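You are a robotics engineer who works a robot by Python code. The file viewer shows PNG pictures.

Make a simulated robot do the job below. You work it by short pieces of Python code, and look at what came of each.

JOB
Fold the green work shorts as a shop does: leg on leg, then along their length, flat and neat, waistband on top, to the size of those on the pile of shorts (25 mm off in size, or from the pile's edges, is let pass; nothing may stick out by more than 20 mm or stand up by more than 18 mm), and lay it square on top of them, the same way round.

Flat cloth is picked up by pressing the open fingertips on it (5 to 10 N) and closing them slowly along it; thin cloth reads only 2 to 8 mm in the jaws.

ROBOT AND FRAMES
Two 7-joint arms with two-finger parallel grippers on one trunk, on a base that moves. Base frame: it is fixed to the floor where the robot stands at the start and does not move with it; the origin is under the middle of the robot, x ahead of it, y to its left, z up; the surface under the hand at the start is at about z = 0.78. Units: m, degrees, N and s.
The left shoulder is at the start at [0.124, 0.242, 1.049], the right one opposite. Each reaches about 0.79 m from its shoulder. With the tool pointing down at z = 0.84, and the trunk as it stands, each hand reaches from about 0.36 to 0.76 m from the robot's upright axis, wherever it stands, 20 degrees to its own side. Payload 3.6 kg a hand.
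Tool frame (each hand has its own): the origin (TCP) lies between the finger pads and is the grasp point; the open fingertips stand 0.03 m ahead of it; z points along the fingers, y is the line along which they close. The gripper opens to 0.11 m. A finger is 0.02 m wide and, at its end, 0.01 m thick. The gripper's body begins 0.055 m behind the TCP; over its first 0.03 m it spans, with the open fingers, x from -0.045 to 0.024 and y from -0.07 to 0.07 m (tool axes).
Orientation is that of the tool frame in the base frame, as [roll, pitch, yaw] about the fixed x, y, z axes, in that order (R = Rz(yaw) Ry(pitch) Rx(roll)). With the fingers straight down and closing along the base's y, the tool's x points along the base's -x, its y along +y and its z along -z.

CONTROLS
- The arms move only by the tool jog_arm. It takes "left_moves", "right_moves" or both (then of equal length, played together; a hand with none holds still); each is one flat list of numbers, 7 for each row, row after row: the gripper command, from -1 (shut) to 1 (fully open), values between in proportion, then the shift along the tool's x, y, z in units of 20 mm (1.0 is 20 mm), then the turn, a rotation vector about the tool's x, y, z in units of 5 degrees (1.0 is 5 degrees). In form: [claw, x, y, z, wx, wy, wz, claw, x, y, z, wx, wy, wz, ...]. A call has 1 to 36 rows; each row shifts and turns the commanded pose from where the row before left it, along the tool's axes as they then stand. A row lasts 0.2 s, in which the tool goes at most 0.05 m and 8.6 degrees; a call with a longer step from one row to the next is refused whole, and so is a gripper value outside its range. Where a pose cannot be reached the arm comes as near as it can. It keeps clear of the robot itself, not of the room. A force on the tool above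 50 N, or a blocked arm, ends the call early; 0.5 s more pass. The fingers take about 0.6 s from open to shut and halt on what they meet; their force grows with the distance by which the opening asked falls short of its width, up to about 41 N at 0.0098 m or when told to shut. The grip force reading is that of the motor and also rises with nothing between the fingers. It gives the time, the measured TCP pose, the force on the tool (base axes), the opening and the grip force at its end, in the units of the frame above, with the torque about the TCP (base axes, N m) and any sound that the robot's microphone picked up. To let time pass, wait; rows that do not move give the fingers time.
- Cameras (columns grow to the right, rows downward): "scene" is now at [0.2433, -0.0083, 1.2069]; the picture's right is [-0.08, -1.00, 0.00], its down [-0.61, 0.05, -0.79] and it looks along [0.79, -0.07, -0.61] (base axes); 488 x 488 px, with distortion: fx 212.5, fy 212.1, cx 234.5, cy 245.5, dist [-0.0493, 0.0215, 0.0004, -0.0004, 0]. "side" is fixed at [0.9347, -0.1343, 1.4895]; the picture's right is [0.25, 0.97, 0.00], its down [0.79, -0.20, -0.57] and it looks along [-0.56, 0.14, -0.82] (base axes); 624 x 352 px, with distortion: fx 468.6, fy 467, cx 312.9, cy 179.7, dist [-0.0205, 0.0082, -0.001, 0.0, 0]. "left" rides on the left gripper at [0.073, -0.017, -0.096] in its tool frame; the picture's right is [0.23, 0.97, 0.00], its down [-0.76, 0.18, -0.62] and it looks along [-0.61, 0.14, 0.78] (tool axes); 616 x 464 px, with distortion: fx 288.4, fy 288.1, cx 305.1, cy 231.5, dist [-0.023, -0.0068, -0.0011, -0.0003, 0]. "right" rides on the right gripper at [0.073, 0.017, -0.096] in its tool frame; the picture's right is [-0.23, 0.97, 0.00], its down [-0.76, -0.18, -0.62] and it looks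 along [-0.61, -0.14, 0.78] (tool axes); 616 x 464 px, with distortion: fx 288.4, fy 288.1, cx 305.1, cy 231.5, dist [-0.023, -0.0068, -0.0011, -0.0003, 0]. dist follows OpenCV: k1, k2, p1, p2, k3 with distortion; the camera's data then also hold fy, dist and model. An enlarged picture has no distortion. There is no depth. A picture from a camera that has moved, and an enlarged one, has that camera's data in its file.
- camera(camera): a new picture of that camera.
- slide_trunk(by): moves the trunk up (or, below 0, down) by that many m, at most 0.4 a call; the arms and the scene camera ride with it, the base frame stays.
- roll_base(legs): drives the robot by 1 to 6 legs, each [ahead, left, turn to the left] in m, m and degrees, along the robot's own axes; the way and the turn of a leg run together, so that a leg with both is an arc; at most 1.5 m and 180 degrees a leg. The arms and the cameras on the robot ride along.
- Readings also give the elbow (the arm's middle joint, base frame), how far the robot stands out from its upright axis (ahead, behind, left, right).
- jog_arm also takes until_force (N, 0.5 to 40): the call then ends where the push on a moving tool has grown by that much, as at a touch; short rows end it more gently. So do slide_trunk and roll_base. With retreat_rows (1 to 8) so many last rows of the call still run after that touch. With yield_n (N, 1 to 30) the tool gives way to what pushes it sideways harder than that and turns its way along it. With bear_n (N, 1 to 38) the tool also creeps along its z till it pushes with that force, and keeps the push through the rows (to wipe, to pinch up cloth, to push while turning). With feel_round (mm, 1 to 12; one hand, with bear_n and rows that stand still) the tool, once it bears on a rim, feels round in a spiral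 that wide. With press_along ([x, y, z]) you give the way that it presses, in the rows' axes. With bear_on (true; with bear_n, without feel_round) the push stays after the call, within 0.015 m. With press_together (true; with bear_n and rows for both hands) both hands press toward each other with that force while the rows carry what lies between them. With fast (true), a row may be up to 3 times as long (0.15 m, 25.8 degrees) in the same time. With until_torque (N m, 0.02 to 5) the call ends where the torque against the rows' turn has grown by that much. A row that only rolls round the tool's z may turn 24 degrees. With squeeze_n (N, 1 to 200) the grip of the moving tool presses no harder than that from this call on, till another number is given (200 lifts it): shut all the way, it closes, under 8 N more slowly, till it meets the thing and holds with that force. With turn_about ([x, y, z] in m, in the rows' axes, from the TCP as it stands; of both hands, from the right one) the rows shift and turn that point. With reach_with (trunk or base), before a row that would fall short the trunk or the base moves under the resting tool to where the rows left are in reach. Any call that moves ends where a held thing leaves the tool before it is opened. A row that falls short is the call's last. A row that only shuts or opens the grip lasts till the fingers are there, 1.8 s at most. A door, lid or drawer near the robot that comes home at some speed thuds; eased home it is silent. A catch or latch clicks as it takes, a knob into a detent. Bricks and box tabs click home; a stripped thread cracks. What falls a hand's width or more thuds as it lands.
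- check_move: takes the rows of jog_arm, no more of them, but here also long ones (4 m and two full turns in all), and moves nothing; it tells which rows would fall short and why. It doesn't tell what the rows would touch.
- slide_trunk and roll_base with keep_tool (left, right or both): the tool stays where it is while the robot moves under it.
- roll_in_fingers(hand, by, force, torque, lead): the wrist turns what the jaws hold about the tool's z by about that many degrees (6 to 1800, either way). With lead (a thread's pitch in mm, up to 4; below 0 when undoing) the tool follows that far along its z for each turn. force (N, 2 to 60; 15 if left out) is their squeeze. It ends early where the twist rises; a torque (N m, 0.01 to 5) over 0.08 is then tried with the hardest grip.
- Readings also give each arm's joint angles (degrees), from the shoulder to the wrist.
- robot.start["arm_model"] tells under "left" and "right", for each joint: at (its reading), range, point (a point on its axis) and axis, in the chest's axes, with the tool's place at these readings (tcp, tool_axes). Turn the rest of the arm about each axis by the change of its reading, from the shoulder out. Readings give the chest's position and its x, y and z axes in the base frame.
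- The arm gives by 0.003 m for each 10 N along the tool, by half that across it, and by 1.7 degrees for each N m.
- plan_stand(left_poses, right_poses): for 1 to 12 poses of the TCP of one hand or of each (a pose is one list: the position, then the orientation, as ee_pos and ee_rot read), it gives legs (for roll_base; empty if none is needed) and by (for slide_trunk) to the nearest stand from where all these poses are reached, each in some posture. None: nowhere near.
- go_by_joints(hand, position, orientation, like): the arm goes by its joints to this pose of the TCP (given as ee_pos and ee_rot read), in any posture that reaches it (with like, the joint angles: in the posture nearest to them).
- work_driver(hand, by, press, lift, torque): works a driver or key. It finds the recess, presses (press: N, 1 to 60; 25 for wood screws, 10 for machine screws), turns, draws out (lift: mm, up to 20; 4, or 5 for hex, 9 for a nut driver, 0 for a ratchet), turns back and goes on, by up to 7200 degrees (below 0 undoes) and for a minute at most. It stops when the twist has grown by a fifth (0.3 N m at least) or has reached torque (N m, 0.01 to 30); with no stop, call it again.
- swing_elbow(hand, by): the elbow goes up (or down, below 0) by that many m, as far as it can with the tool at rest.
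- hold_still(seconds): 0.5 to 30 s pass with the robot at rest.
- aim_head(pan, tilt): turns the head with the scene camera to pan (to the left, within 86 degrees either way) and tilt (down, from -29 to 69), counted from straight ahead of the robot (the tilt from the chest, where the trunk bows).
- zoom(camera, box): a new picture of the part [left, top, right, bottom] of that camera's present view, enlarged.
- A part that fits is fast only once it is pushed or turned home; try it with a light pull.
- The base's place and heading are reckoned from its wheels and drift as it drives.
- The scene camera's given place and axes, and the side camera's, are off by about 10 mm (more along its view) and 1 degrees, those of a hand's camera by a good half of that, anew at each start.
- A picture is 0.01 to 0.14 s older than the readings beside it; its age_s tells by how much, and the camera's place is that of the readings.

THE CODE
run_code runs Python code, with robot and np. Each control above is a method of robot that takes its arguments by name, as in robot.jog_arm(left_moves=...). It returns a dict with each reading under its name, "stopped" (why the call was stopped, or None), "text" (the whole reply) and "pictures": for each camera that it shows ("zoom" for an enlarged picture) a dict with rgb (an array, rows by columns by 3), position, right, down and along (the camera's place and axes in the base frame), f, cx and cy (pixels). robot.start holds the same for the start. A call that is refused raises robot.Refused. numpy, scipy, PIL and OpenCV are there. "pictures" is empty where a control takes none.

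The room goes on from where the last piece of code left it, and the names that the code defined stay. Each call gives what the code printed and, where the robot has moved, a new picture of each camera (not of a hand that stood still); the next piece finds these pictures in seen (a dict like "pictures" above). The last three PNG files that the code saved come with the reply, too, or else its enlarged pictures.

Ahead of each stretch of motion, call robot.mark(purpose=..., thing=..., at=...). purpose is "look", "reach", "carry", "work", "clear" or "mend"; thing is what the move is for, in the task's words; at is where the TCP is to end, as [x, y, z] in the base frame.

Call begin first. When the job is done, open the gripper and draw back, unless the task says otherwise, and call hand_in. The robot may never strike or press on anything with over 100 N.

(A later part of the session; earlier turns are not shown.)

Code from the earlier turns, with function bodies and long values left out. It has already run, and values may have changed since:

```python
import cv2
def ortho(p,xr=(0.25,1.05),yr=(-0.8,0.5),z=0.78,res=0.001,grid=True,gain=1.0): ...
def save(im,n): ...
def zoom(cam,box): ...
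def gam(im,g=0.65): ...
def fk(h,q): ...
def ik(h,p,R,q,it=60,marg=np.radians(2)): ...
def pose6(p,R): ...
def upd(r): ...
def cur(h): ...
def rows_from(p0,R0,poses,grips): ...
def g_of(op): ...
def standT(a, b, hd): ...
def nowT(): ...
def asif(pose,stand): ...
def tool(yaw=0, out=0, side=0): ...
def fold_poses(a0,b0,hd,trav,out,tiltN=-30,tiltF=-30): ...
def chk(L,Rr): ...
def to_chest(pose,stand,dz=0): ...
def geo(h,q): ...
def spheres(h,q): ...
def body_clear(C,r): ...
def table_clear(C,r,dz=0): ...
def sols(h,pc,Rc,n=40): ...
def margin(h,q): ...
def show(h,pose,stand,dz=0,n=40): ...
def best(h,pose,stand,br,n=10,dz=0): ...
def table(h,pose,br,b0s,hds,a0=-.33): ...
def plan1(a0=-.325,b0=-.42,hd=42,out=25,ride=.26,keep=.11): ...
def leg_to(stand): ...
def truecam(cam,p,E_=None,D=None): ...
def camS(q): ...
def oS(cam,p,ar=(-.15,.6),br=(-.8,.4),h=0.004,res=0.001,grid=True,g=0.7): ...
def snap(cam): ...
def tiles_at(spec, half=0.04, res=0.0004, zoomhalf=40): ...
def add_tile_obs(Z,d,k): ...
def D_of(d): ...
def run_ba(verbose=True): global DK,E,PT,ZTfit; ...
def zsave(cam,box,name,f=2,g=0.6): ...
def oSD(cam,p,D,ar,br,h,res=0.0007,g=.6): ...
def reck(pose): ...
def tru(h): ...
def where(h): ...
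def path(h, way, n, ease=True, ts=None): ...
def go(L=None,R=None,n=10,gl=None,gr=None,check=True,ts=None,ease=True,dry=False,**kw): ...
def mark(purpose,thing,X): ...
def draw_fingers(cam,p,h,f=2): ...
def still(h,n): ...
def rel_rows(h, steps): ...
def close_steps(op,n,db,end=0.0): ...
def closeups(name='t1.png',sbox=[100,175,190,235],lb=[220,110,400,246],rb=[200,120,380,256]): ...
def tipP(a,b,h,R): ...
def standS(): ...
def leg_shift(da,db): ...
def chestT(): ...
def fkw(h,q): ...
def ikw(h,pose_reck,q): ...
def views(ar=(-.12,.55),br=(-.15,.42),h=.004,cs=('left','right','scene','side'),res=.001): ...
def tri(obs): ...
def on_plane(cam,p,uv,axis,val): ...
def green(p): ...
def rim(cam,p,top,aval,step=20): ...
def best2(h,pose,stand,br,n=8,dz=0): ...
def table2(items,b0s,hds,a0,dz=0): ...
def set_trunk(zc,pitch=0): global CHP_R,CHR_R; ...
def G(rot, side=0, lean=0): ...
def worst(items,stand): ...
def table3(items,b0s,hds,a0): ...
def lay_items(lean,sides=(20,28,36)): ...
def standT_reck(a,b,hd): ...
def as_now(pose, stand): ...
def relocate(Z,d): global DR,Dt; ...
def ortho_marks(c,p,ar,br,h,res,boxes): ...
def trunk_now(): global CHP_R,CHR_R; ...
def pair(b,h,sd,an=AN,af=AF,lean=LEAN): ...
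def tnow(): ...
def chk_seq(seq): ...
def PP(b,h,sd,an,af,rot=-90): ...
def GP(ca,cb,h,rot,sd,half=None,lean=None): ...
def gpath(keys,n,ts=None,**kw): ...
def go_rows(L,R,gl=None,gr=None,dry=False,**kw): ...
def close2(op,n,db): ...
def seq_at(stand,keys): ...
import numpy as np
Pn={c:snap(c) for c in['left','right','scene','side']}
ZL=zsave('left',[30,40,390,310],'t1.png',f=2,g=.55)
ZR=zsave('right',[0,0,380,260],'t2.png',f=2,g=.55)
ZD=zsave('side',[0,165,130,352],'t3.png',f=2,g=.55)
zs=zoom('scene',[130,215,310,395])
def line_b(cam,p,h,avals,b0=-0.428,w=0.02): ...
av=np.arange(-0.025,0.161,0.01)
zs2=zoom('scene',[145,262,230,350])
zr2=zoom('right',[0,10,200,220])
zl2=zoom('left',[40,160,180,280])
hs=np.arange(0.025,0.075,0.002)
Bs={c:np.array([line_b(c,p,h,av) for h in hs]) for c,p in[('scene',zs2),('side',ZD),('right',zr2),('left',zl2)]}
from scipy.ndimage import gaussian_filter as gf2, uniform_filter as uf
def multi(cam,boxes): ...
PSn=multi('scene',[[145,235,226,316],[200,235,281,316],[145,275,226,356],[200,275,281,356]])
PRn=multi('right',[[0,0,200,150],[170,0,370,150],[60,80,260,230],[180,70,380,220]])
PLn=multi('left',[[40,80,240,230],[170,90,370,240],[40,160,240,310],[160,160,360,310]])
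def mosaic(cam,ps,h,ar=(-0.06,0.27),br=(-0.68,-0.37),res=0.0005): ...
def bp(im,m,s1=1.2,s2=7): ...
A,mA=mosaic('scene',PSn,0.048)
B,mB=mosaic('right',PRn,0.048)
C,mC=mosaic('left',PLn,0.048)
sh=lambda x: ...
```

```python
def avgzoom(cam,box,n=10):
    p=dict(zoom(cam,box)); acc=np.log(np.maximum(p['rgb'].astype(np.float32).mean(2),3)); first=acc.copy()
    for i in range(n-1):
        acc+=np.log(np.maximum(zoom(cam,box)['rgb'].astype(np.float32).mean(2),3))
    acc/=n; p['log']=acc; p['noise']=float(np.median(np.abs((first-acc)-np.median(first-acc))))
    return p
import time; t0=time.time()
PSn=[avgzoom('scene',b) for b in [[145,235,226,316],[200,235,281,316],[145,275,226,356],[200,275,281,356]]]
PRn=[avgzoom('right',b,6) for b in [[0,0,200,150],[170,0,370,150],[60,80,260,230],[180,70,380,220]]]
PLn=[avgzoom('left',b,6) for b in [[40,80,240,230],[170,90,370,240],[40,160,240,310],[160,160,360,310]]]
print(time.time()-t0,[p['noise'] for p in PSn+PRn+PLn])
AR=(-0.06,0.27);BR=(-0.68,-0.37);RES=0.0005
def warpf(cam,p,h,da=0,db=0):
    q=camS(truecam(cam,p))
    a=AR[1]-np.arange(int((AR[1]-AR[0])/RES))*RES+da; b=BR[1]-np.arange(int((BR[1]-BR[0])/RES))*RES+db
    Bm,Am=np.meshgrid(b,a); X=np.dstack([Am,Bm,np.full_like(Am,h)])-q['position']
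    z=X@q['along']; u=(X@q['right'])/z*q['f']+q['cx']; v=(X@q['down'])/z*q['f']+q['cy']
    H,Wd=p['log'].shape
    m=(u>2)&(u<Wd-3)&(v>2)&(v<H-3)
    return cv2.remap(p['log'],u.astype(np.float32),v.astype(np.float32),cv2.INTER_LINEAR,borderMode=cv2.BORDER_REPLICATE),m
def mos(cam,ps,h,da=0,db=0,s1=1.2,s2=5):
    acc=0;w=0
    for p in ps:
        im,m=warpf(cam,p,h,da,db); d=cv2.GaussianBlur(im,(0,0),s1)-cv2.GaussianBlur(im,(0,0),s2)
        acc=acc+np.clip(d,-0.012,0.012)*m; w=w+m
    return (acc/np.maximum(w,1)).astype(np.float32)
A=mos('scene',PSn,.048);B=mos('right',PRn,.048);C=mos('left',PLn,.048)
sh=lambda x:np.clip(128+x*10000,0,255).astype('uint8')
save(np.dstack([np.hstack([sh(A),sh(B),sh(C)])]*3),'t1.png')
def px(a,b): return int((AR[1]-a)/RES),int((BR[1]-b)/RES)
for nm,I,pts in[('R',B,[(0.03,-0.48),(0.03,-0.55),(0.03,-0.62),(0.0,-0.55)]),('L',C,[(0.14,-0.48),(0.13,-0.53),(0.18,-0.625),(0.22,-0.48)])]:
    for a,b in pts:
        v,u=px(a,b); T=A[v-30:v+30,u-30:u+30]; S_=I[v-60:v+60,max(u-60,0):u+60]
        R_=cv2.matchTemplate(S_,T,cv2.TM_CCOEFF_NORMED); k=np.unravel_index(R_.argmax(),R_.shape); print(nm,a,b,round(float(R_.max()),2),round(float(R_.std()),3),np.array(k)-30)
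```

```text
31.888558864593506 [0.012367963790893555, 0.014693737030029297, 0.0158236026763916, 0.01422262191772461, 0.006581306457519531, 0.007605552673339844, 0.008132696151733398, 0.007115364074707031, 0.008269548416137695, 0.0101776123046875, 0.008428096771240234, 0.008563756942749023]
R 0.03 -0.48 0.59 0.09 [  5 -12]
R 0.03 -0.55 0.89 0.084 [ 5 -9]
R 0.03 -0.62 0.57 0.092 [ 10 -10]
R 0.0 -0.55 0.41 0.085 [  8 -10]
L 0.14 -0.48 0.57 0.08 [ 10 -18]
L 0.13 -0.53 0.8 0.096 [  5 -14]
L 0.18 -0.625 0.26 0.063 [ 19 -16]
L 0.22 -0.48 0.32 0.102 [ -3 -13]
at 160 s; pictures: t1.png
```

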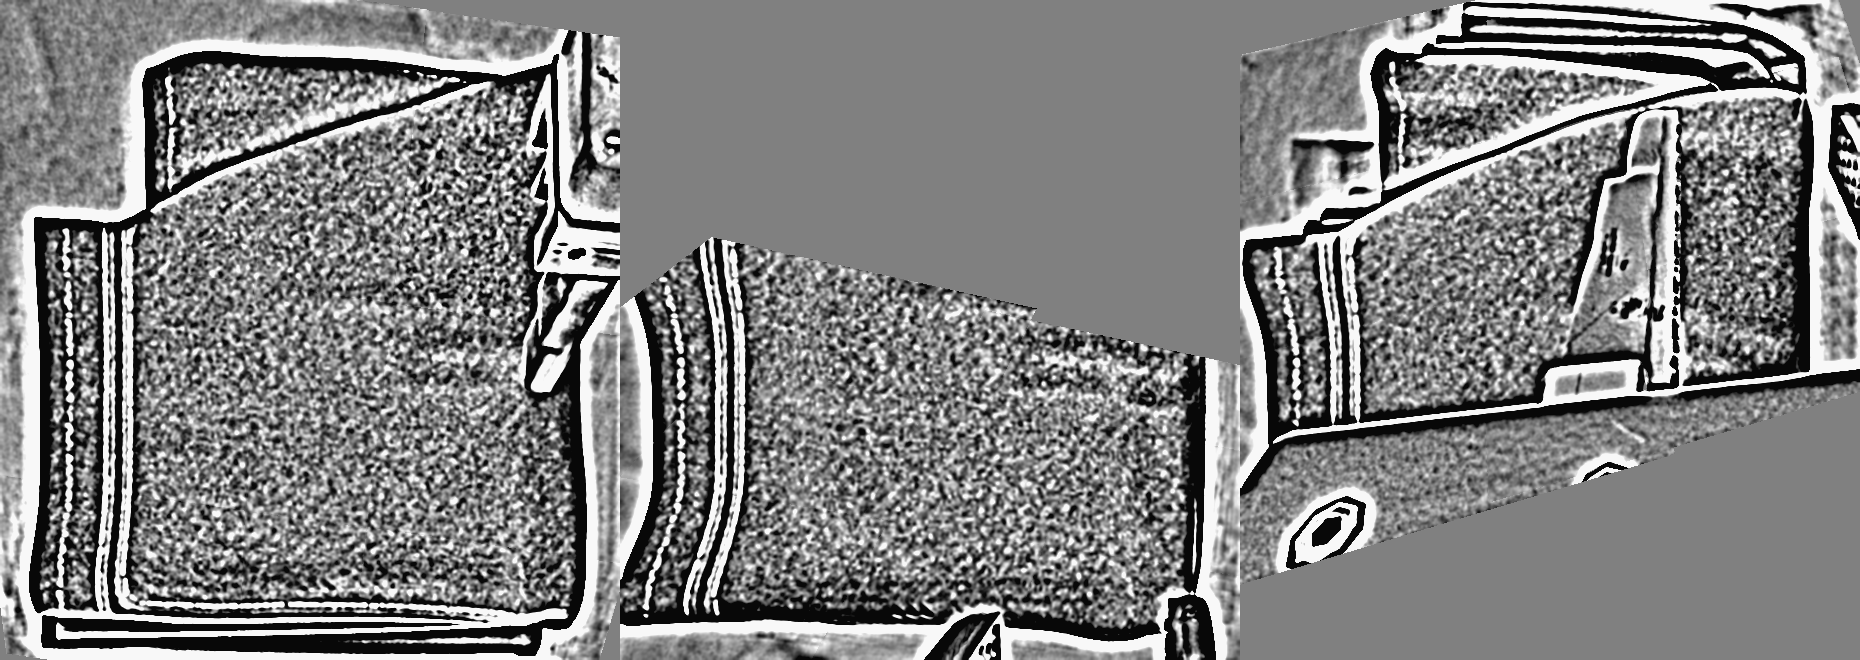

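```python
def ncc(A,B,s=6):
    g=lambda x:cv2.GaussianBlur(x,(0,0),s)
    a=A-g(A);b=B-g(B)
    return g(a*b)/np.sqrt(np.maximum(g(a*a)*g(b*b),1e-14))
def sweep(PSn,cam,Pc,offs,hs=np.arange(0.030,0.082,0.001),s=6):
    best=None
    vol=[]
    for h in hs:
        A=mos('scene',PSn,h); B0=mos(cam,Pc,h); c=None
        for dv,du in offs:
            B=cv2.warpAffine(B0,np.float32([[1,0,-du],[0,1,-dv]]),B0.shape[::-1])
            n=ncc(A,B,s); c=n if c is None else np.maximum(c,n)
        vol.append(c)
    vol=np.array(vol); return hs[vol.argmax(0)],vol.max(0)
HR,cR=sweep(PSn,'right',PRn,[(-1.5,-2),(-2.5,-3.3),(-3.5,-4.6)])
HL,cL=sweep(PSn,'left',PLn,[(-3,-8),(-3.5,-9.5),(-4,-11),(-4.5,-12.5)])
def hmap(Hs,cs,lo=0.035,hi=0.075,thr=0.55):
    ims=[]
    for H,c in zip(Hs,cs):
        im=cv2.applyColorMap(np.clip((H-lo)/(hi-lo)*255,0,255).astype('uint8'),cv2.COLORMAP_TURBO)[:,:,::-1].copy(); im[c<thr]=40
        for a in np.arange(-0.04,0.26,0.02):
            for b in np.arange(-0.66,-0.385,0.02):
                v,u=px(a,b)
                if c[v,u]>thr: cv2.putText(im,str(int(round(H[v,u]*1000))),(u-9,v+4),0,0.4,(0,0,0),1)
        ims.append(im)
    return np.hstack(ims)
save(hmap([HR,HL],[cR,cL]),'t1.png')
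```

```text
at 160 s; pictures: t1.png
```

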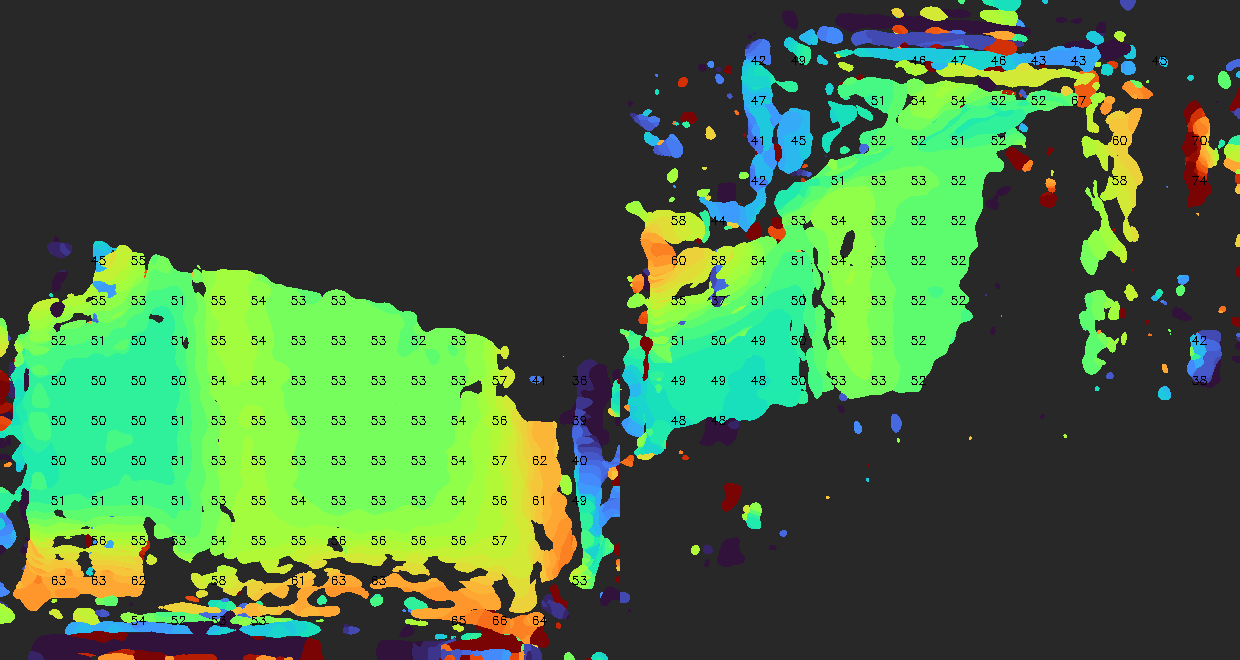

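```python
z1=avgzoom('scene',[225,290,285,350],10); z2=avgzoom('right',[250,110,380,210],8); z3=avgzoom('left',[270,120,370,220],8)
def showlog(p,f=2):
    l=p['log']; lo,hi=np.percentile(l,1),np.percentile(l,62)+0.15
    return cv2.resize(np.dstack([np.clip((l-lo)/(hi-lo)*255,0,255).astype('uint8')]*3),None,fx=f,fy=f,interpolation=cv2.INTER_CUBIC)
save(showlog(z1),'t1.png'); save(showlog(z2),'t2.png')
AR=(-0.06,0.08);BR=(-0.68,-0.55);RES=0.00025
def mos(cam,ps,h,da=0,db=0,s1=1.6,s2=7):
    acc=0;w=0
    for p in ps:
        im,m=warpf(cam,p,h,da,db); d=cv2.GaussianBlur(im,(0,0),s1)-cv2.GaussianBlur(im,(0,0),s2)
        acc=acc+np.clip(d,-0.012,0.012)*m; w=w+m
    return (acc/np.maximum(w,1)).astype(np.float32)
H2,c2=sweep([z1,PSn[3]],'right',[z2,PRn[3]],[(-3,-4),(-5,-6.6),(-7,-9.2)],hs=np.arange(0.045,0.080,0.0005),s=7)
im=cv2.applyColorMap(np.clip((H2-.045)/.035*255,0,255).astype('uint8'),cv2.COLORMAP_TURBO)[:,:,::-1].copy(); im[c2<0.6]=40
for a in np.arange(-0.04,0.075,0.01):
    for b in np.arange(-0.66,-0.555,0.01):
        v,u=px(a,b)
        if c2[v,u]>.6: cv2.putText(im,str(int(round(H2[v,u]*1000))),(u-9,v+4),0,0.4,(0,0,0),1)
save(np.hstack([im,np.dstack([sh(mos('scene',[z1],.064))]*3),np.dstack([sh(mos('right',[z2],.064))]*3)]),'t3.png')
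```

```text
at 160 s; pictures: t1.png, t2.png, t3.png
```

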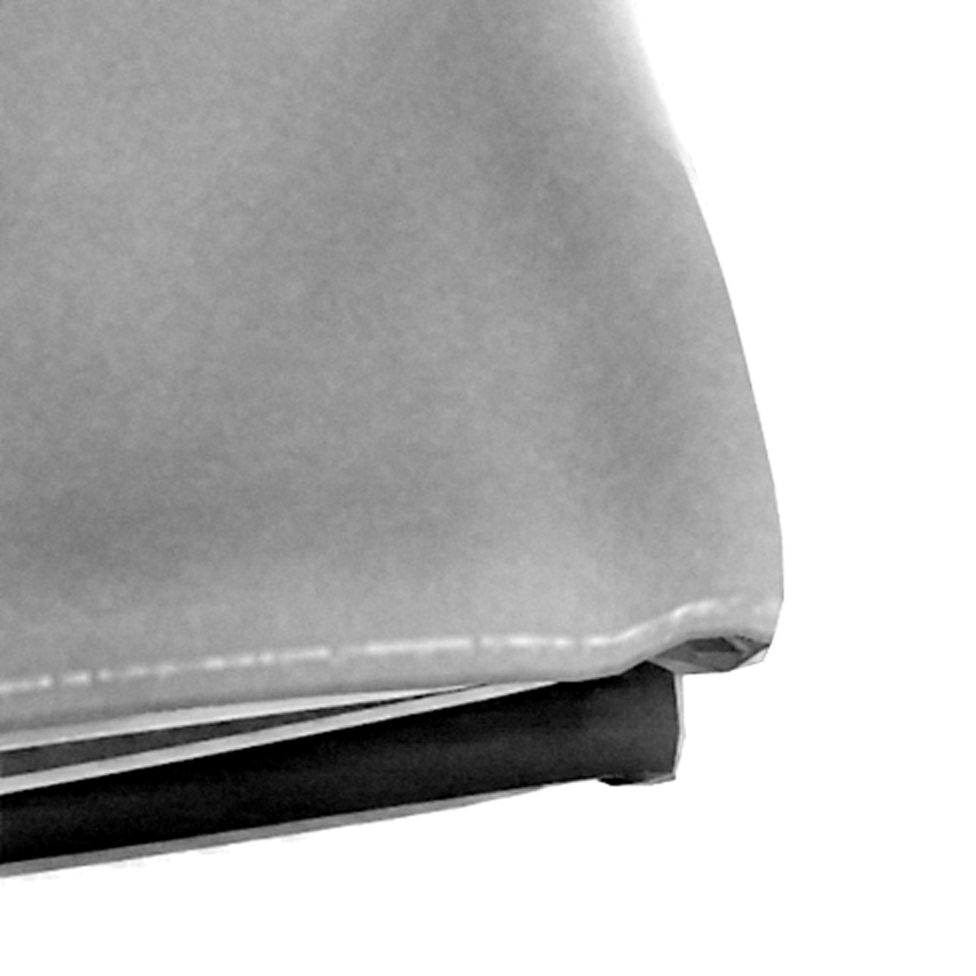

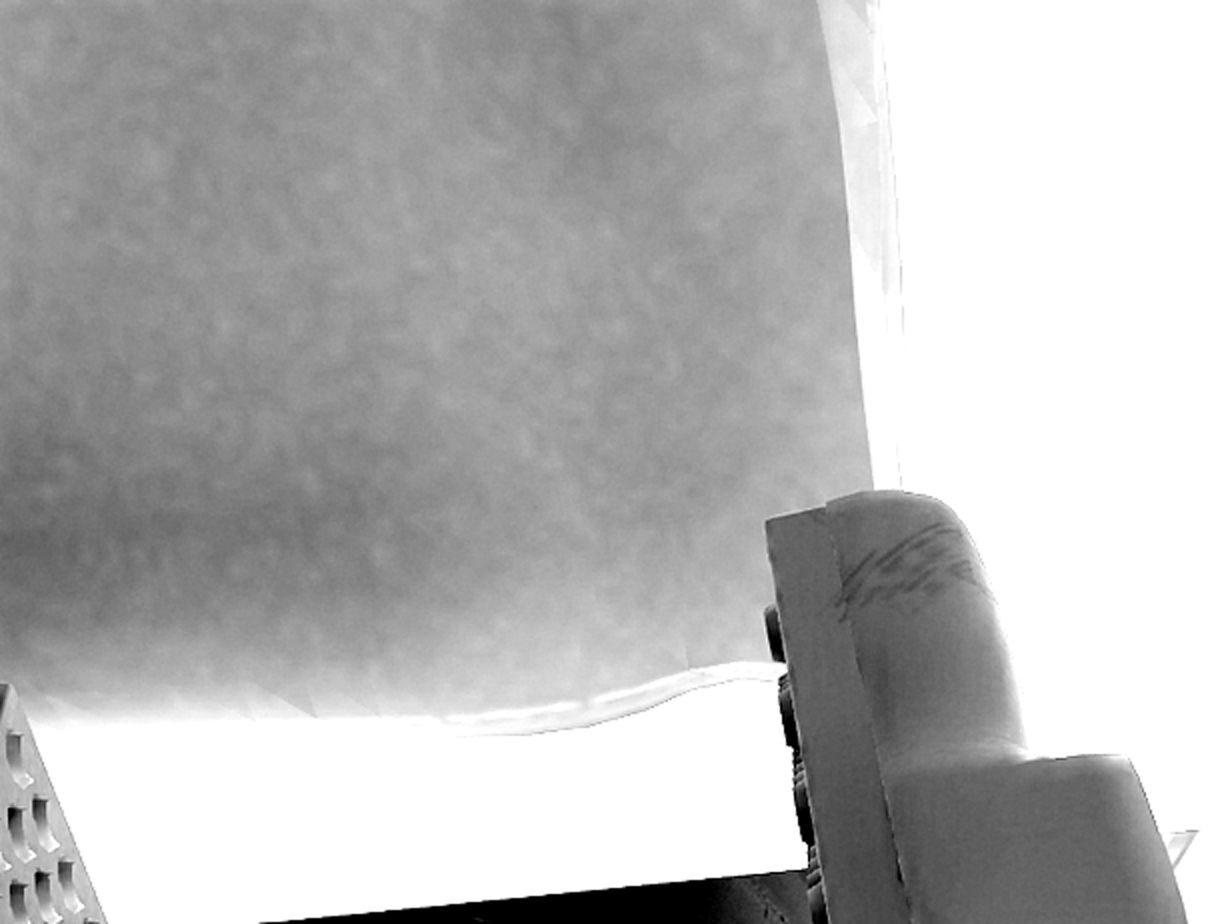

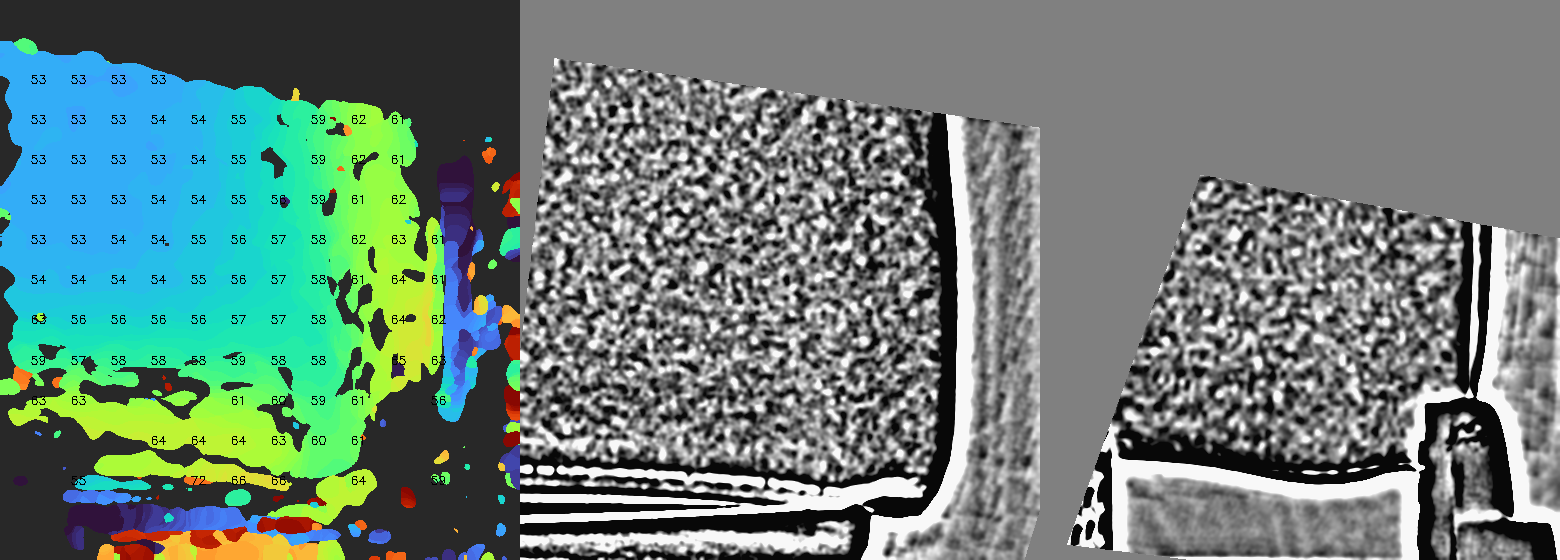

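```python
z4=avgzoom('left',[90,60,190,200],6); z5=avgzoom('side',[0,270,82,352],6); z6=avgzoom('scene',[165,232,265,282],6)
zz4=zoom('left',[90,60,190,200]); zz5=zoom('side',[0,270,82,352]); zz6=zoom('scene',[165,232,265,282])
for z,n in[(zz4,'t1.png'),(zz5,'t2.png'),(zz6,'t3.png')]:
    save(cv2.resize(gam(z['rgb'],.55),None,fx=2,fy=2,interpolation=cv2.INTER_CUBIC),n)
```

```text
at 160 s; pictures: t1.png, t2.png, t3.png
```

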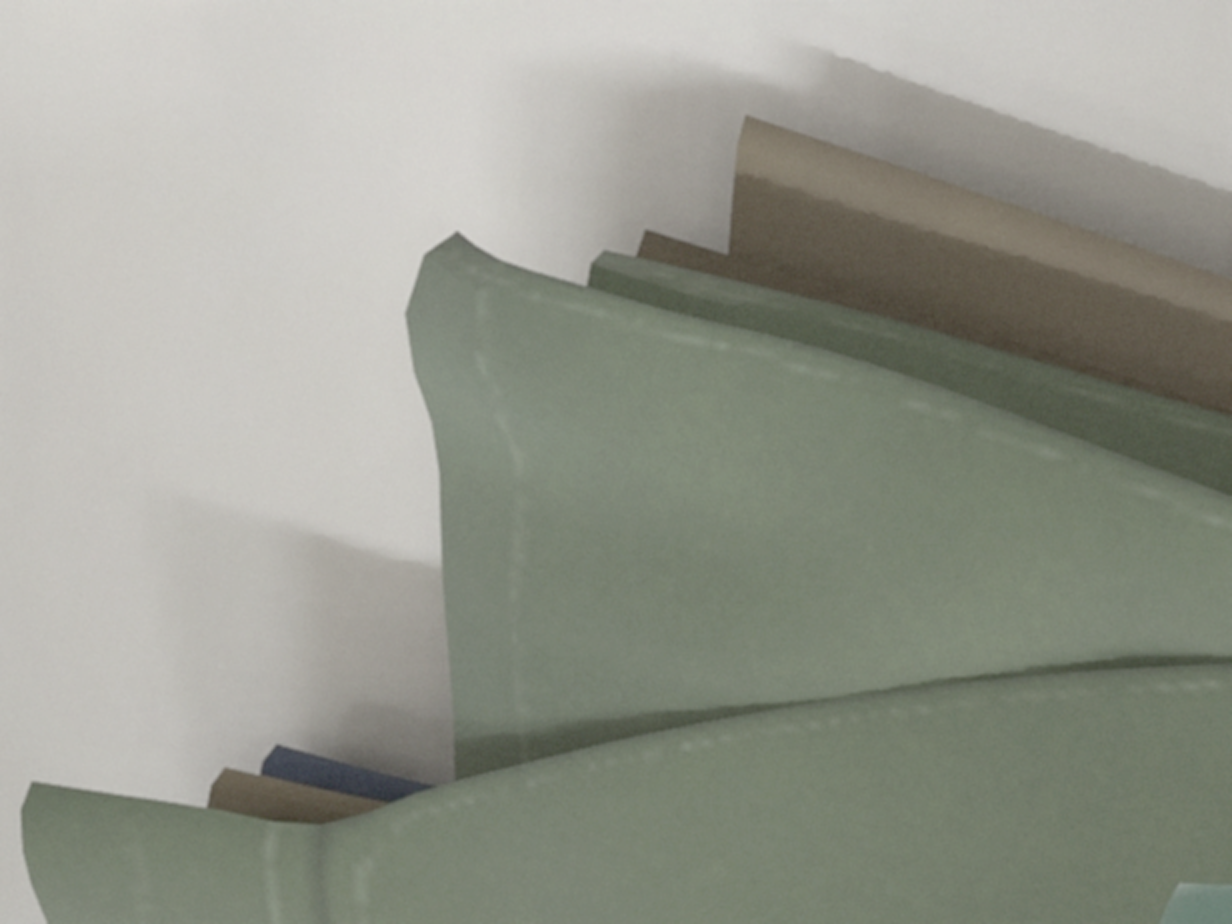

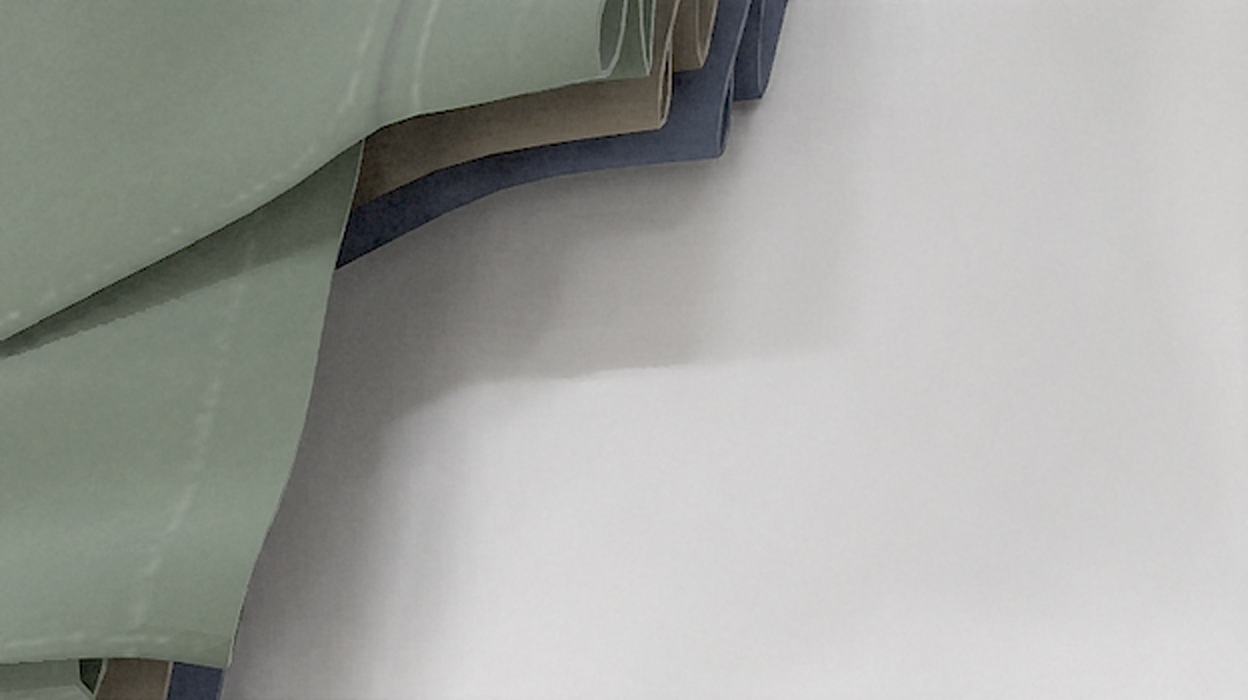

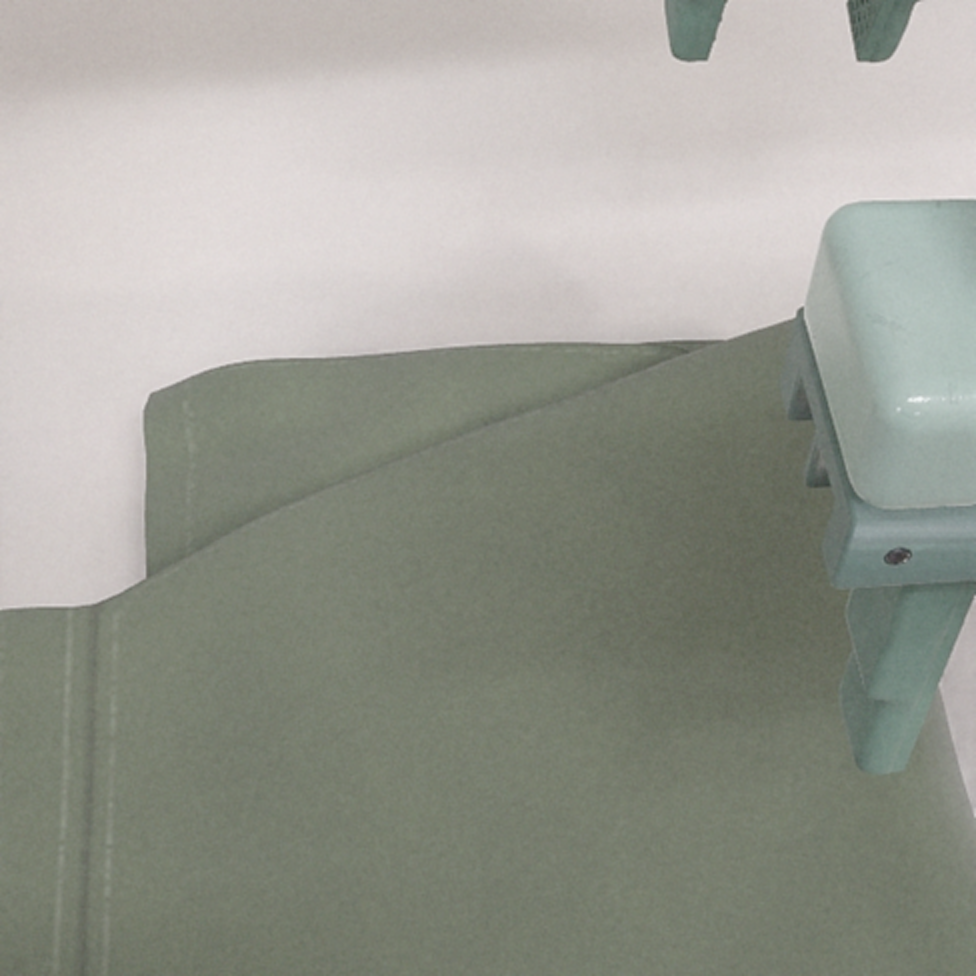

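```python
hh=lambda u,v:(u/2,v/2)
print('inner hem',tri([('left',zz4,hh(457,233)),('side',zz5,hh(228,665))]))
print('outer hem',tri([('left',zz4,hh(603,252)),('side',zz5,hh(88,698))]))
print('tanWF',tri([('left',zz4,hh(224,769)),('side',zz5,hh(660,128))]))
print('navyWF',tri([('left',zz4,hh(277,746)),('side',zz5,hh(718,156))]))
print('greenWF',tri([('left',zz4,hh(33,783)),('side',zz5,hh(603,77))]))
for h in [0.02,0.025,0.03,0.035]:
    print(h,'tanH1 left',on_plane('left',zz4,hh(647,231),2,h).round(4),'side edge',on_plane('side',zz5,hh(168,690),2,h).round(4))
for h in [0.005,0.01,0.015]: print(h,'navy side edge',on_plane('side',zz5,hh(222,690),2,h).round(4))
# far edge near fold
edge=np.array([(700,422),(800,423),(900,431),(950,439),(1000,451),(1048,470)])/2
for uv in [(640,370),(700,350),(750,334),(797,319)]:
    best=None
    for h in np.arange(0.04,0.085,0.0005):
        X=on_plane('scene',zz6,hh(*uv),2,h)[0]; Ed=on_plane('left',ZL,edge,2,h)
        Ed=Ed+np.array([-0.0017,-0.005,0])
        d=abs(np.interp(-X[1],-Ed[:,1],Ed[:,0])-X[0])
        if best is None or d<best[0]: best=(d,X)
    print(uv,best[1].round(4),round(best[0],4))
```

```text
inner hem (array([ 0.2477, -0.4396,  0.0425]), np.float64(0.0023994451823975247))
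outer hem (array([ 0.2503, -0.4608,  0.0432]), np.float64(0.0025020145347259028))
tanWF (array([ 0.1554, -0.3907,  0.0309]), np.float64(0.0022933047548243835))
navyWF (array([ 0.1551, -0.3869,  0.0151]), np.float64(0.0021304137505136875))
greenWF (array([ 0.1586, -0.3871,  0.0612]), np.float64(0.002405261855602604))
0.02 tanH1 left [[ 0.2503 -0.4522  0.02  ]] side edge [[ 0.2454 -0.4621  0.02  ]]
0.025 tanH1 left [[ 0.2507 -0.4553  0.025 ]] side edge [[ 0.2471 -0.4591  0.025 ]]
0.03 tanH1 left [[ 0.251  -0.4583  0.03  ]] side edge [[ 0.2488 -0.4561  0.03  ]]
0.035 tanH1 left [[ 0.2514 -0.4613  0.035 ]] side edge [[ 0.2505 -0.4531  0.035 ]]
0.005 navy side edge [[ 0.2416 -0.4617  0.005 ]]
0.01 navy side edge [[ 0.2432 -0.4588  0.01  ]]
0.015 navy side edge [[ 0.2449 -0.4559  0.015 ]]
(640, 370) [ 0.2202 -0.5933  0.052 ] 0.0002
(700, 350) [ 0.2239 -0.6127  0.054 ] 0.0
(750, 334) [ 0.2261 -0.6287  0.0565] 0.0002
(797, 319) [ 0.2268 -0.6435  0.0605] 0.0001
at 160 s; pictures: none, as the robot has not moved
```

```python
TL=tipP(0.13,-0.47,0.29,G(-95,0,10)); TR=tipP(-0.04,-0.78,0.27,G(-95,0,0))
mark('clear','green work shorts',TL[0])
r=go(L=[TL],R=[TR],n=9,gl=1.0,gr=1.0)
zs=zsave('scene',[130,215,310,395],'t1.png',f=2)
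save(oS('scene',zs,(-0.12,0.34),(-0.74,-0.30),0.05,0.0005,True,0.9),'t2.png')
```

```text
stopped: None t 162.1
left: S=[ 0.124  -0.4711  0.3199] tip=[ 0.1293 -0.4715  0.2904] z=[ 0.177 -0.011 -0.984] y=[-0.083 -0.997 -0.003] open=0.11 gripF=0.1 F=[0.0, 0.0, -0.2] q=[121.2, 53.1, -93.5, 126.4, 138.0, -116.1, -47.4]
right: S=[-0.0408 -0.7797  0.3   ] tip=[-0.0407 -0.7797  0.27  ] z=[ 0.003 -0.    -1.   ] y=[-0.091 -0.996  0.   ] open=0.11 gripF=0.1 F=[-0.1, -0.2, -0.2] q=[107.2, 37.8, -81.8, 120.3, -119.2, 121.2, 21.6]
["left joints allow a turn about the tool's z of: [160.0, -250.0]", "right joints allow a turn about the tool's z of: [180.0, -200.0]"]
at 162 s; pictures: scene, right, left, side, t1.png, t2.png
```

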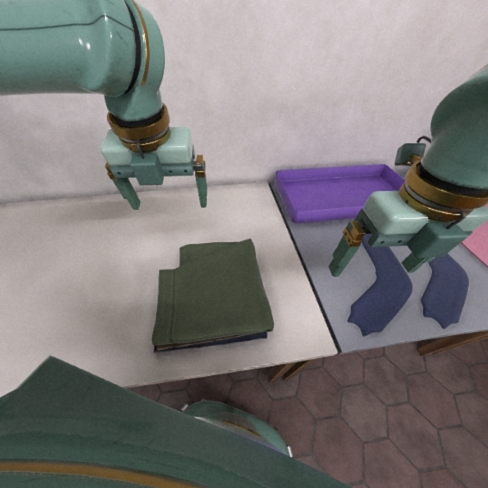

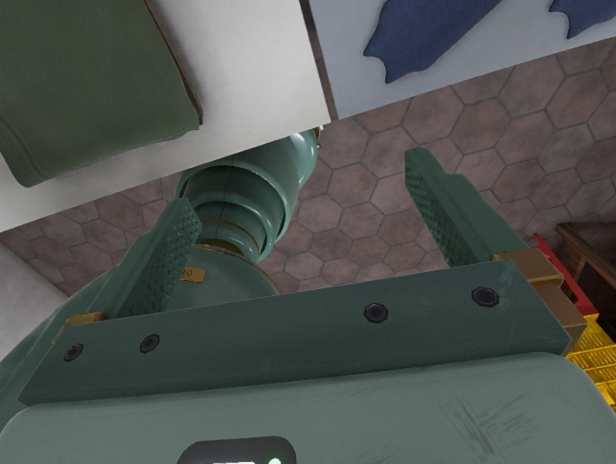

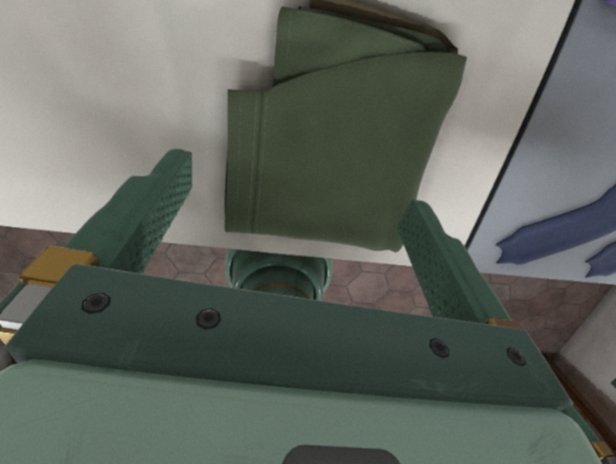

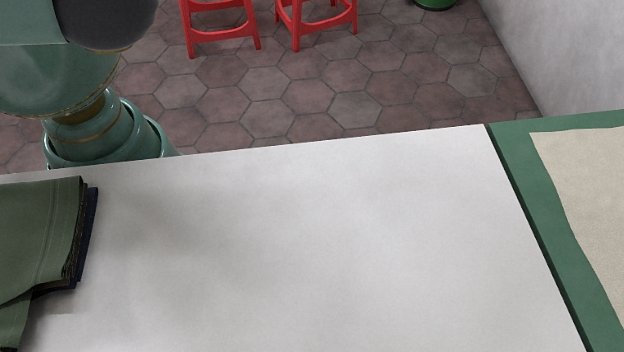

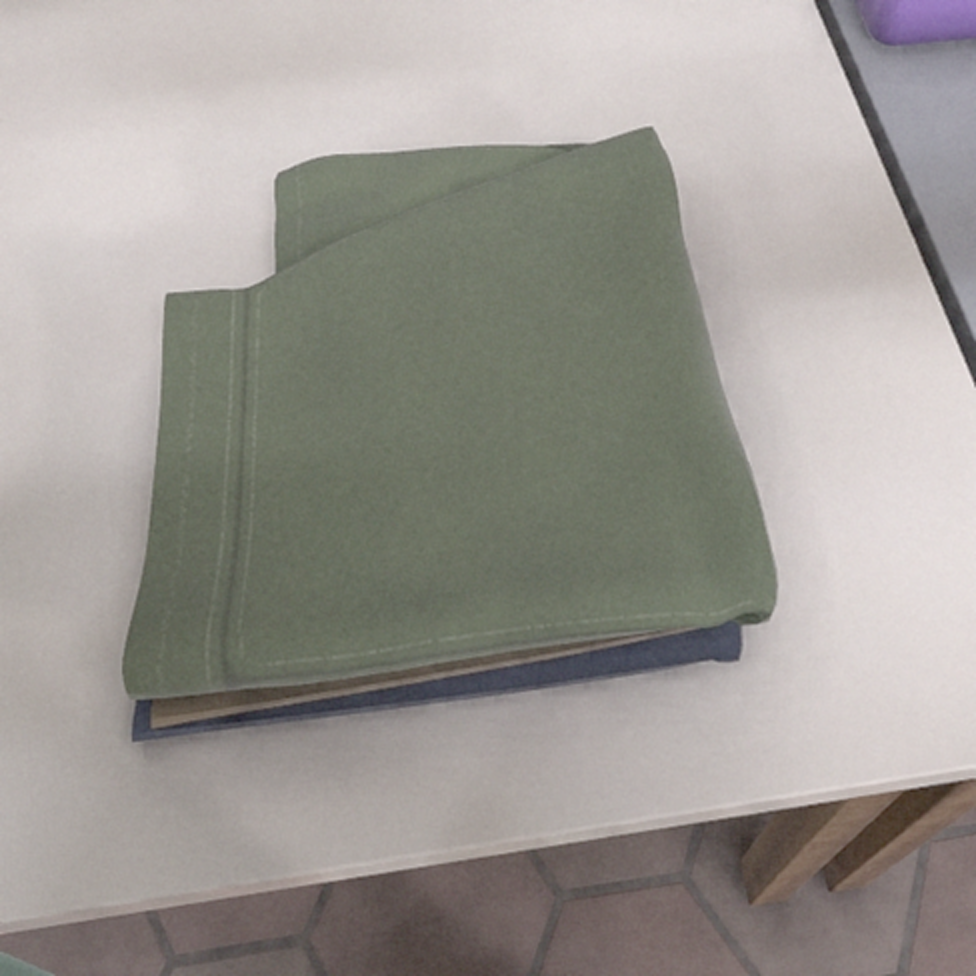

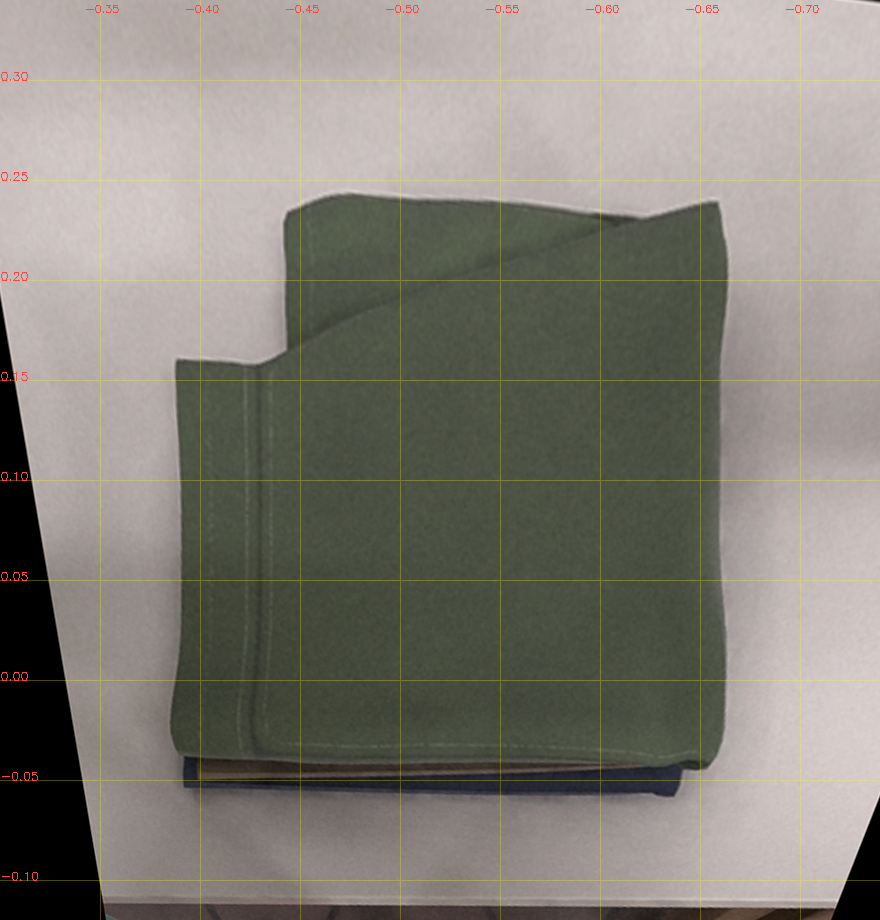

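```python
S2=[avgzoom('scene',b,10) for b in [[205,232,270,297],[215,275,280,340]]]
L2=[avgzoom('left',b,8) for b in [[350,30,490,135],[330,100,470,205],[310,160,450,265]]]
AR=(-0.05,0.25);BR=(-0.68,-0.56);RES=0.0004
def mos(cam,ps,h,da=0,db=0,s1=1.4,s2=6):
    acc=0;w=0
    for p in ps:
        im,m=warpf(cam,p,h,da,db); d=cv2.GaussianBlur(im,(0,0),s1)-cv2.GaussianBlur(im,(0,0),s2)
        acc=acc+np.clip(d,-0.012,0.012)*m; w=w+m
    return (acc/np.maximum(w,1)).astype(np.float32)
A=mos('scene',S2,.053);C=mos('left',L2,.053); of=[]
for a in [0.05,0.1,0.15,0.19]:
    v,u=px(a,-0.59); R_=cv2.matchTemplate(C[v-55:v+55,u-55:u+55],A[v-30:v+30,u-30:u+30],cv2.TM_CCOEFF_NORMED); k=np.unravel_index(R_.argmax(),R_.shape); print(a,round(float(R_.max()),2),np.array(k)-25); of.append(np.array(k)-25)
o=np.median(of,axis=0)
H3,c3=sweep(S2,'left',L2,[(o[0],o[1]+d) for d in(-3,-1.5,0,1.5,3)],hs=np.arange(0.045,0.080,0.0007),s=6)
im=cv2.applyColorMap(np.clip((H3-.045)/.035*255,0,255).astype('uint8'),cv2.COLORMAP_TURBO)[:,:,::-1].copy(); im[c3<0.55]=40
for a in np.arange(-0.04,0.245,0.01):
    for b in np.arange(-0.66,-0.565,0.01):
        v,u=px(a,b)
        if c3[v,u]>.55: cv2.putText(im,str(int(round(H3[v,u]*1000))),(u-9,v+4),0,0.38,(0,0,0),1)
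save(cv2.resize(im,None,fx=1.3,fy=1.3),'t1.png')
print('far fold corner',tri([('scene',zs,(653/2,127/2)),('left',snap('left'),(466,56))]))
```

```text
0.05 0.83 [-10 -16]
0.1 0.89 [-10 -15]
0.15 0.8 [ -8 -15]
0.19 0.7 [ -7 -14]
far fold corner (array([ 0.2305, -0.6556,  0.0564]), np.float64(0.00252621779044526))
at 162 s; pictures: t1.png
```

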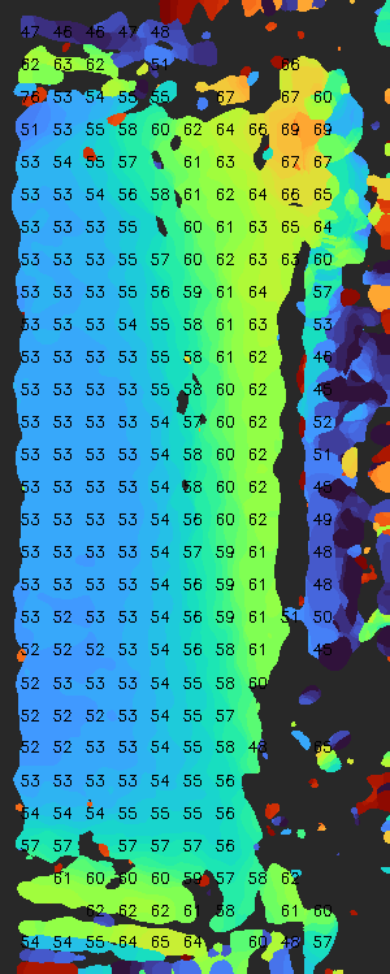

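```python
S3=[avgzoom('scene',[222,228,272,278],16)]
L3=[avgzoom('left',[400,25,490,115],12)]
save(np.hstack([showlog(S3[0],1.5)[:693],showlog(L3[0],1.5)[:693]]),'t2.png')
AR=(0.15,0.25);BR=(-0.68,-0.58);RES=0.0002
def mos(cam,ps,h,da=0,db=0,s1=2.2,s2=9):
    acc=0;w=0
    for p in ps:
        im,m=warpf(cam,p,h,da,db); d=cv2.GaussianBlur(im,(0,0),s1)-cv2.GaussianBlur(im,(0,0),s2)
        acc=acc+np.clip(d,-0.012,0.012)*m; w=w+m
    return (acc/np.maximum(w,1)).astype(np.float32)
H4,c4=sweep(S3,'left',L3,[(-18,-29+d) for d in(-4,-2,0,2,4)],hs=np.arange(0.045,0.080,0.0005),s=9)
im=cv2.applyColorMap(np.clip((H4-.045)/.035*255,0,255).astype('uint8'),cv2.COLORMAP_TURBO)[:,:,::-1].copy(); im[c4<0.6]=40
for a in np.arange(0.155,0.245,0.005):
    for b in np.arange(-0.67,-0.583,0.005):
        v,u=px(a,b)
        if c4[v,u]>.6: cv2.putText(im,str(int(round(H4[v,u]*1000))),(u-9,v+4),0,0.38,(0,0,0),1)
save(cv2.resize(im,None,fx=1.6,fy=1.6),'t1.png')
```

```text
at 162 s; pictures: t2.png, t1.png
```

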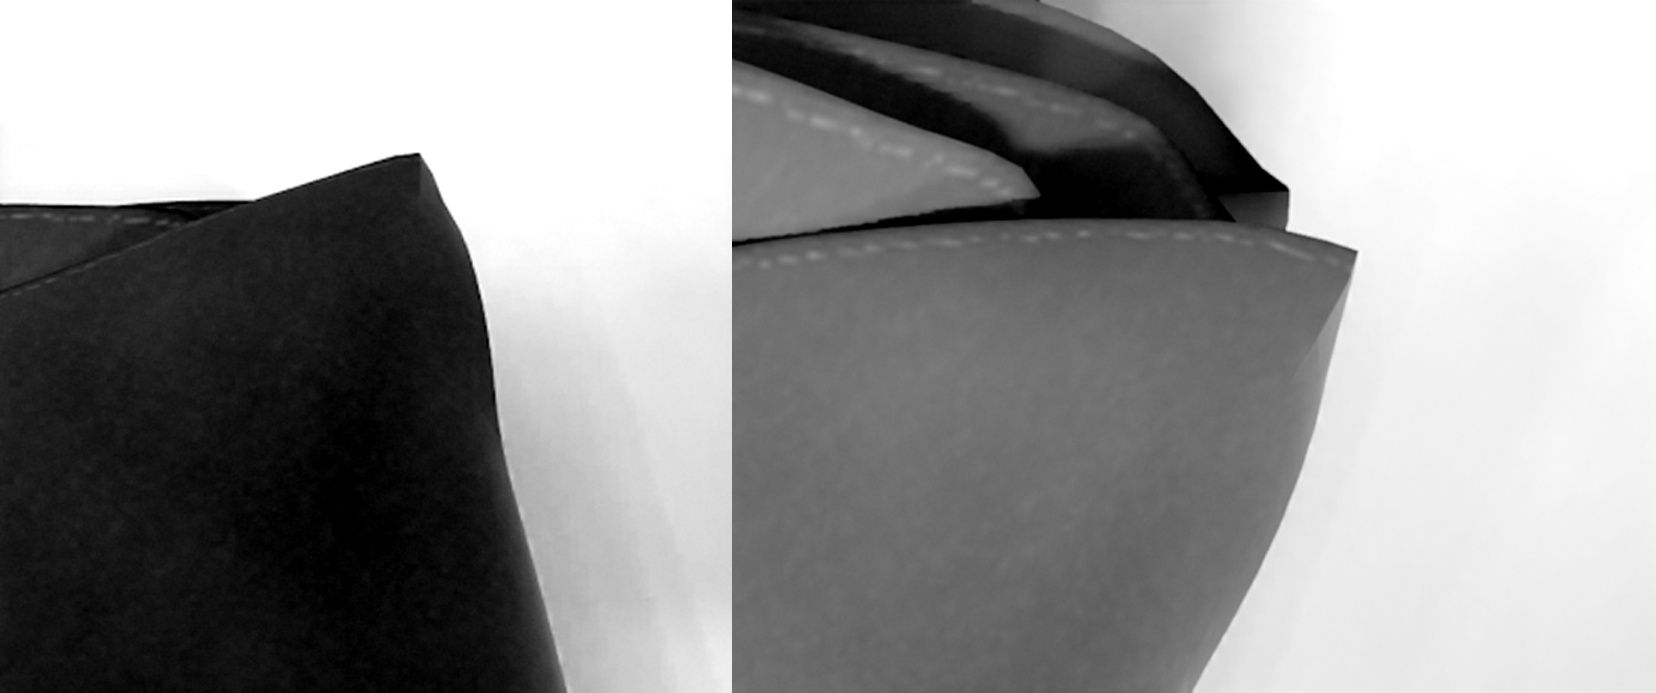

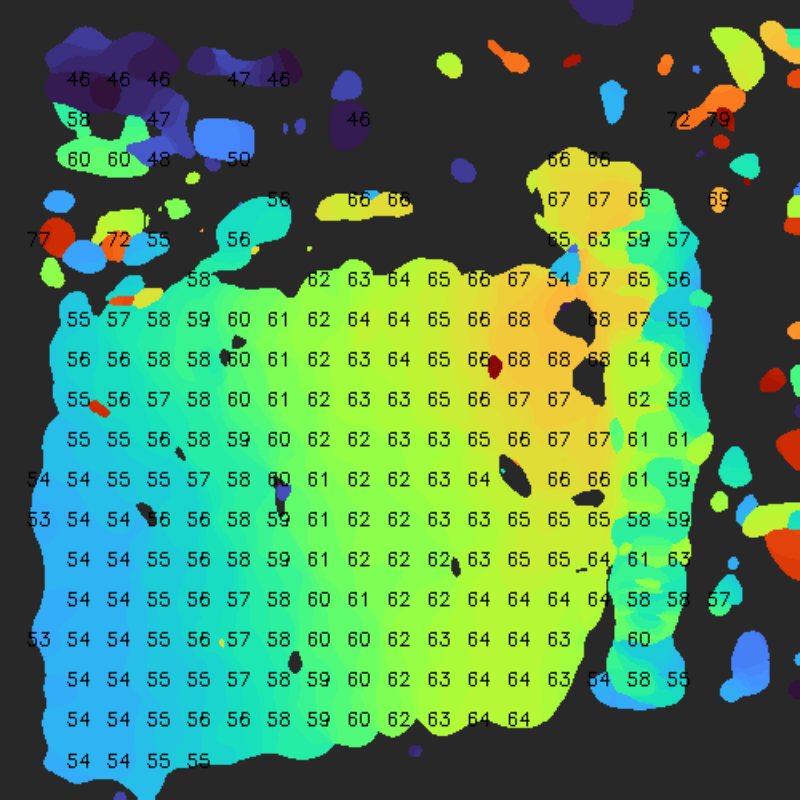

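```python
Rp=G(-92,0,4)
mark('work','green work shorts',tipP(0.208,-0.647,0.052,Rp)[0])
r=go(L=[tipP(0.19,-0.615,0.16,G(-93,0,6)),tipP(0.208,-0.647,0.082,Rp)],n=10,gl=list(np.linspace(1,-1,8)[1:])+[-1]*3)
if r is not None and r['stopped'] is None:
    rows=rel_rows('left',[(-1,(0,0,-0.005),(0,0,0))]*8)
    r=upd(robot.jog_arm(left_moves=rows,until_force=10)); print(r['stopped'],r['t']); print(where('left'))
zs=zsave('scene',[190,205,310,325],'t1.png',f=2)
```

```text
stopped: None t 164.7
left: S=[ 0.2052 -0.6472  0.1121] tip=[ 0.2073 -0.6473  0.0822] z=[ 0.07  -0.003 -0.998] y=[-0.037 -0.999 -0.   ] open=0.0 gripF=31.6 F=[-0.2, 0.1, 0.0] q=[88.5, 19.5, -92.4, 77.2, 107.8, -98.1, -67.3]
["left joints allow a turn about the tool's z of: [110.0, -260.0]"]
None 166.6
left: S=[ 0.2054 -0.6478  0.0724] tip=[ 0.2074 -0.6478  0.0425] z=[ 0.068 -0.001 -0.998] y=[-0.038 -0.999 -0.002] open=0.0 gripF=32.0 F=[-0.2, -0.1, 1.5] q=[84.0, 18.1, -92.6, 73.6, 102.7, -94.1, -70.4]
at 167 s; pictures: scene, left, side, t1.png
```

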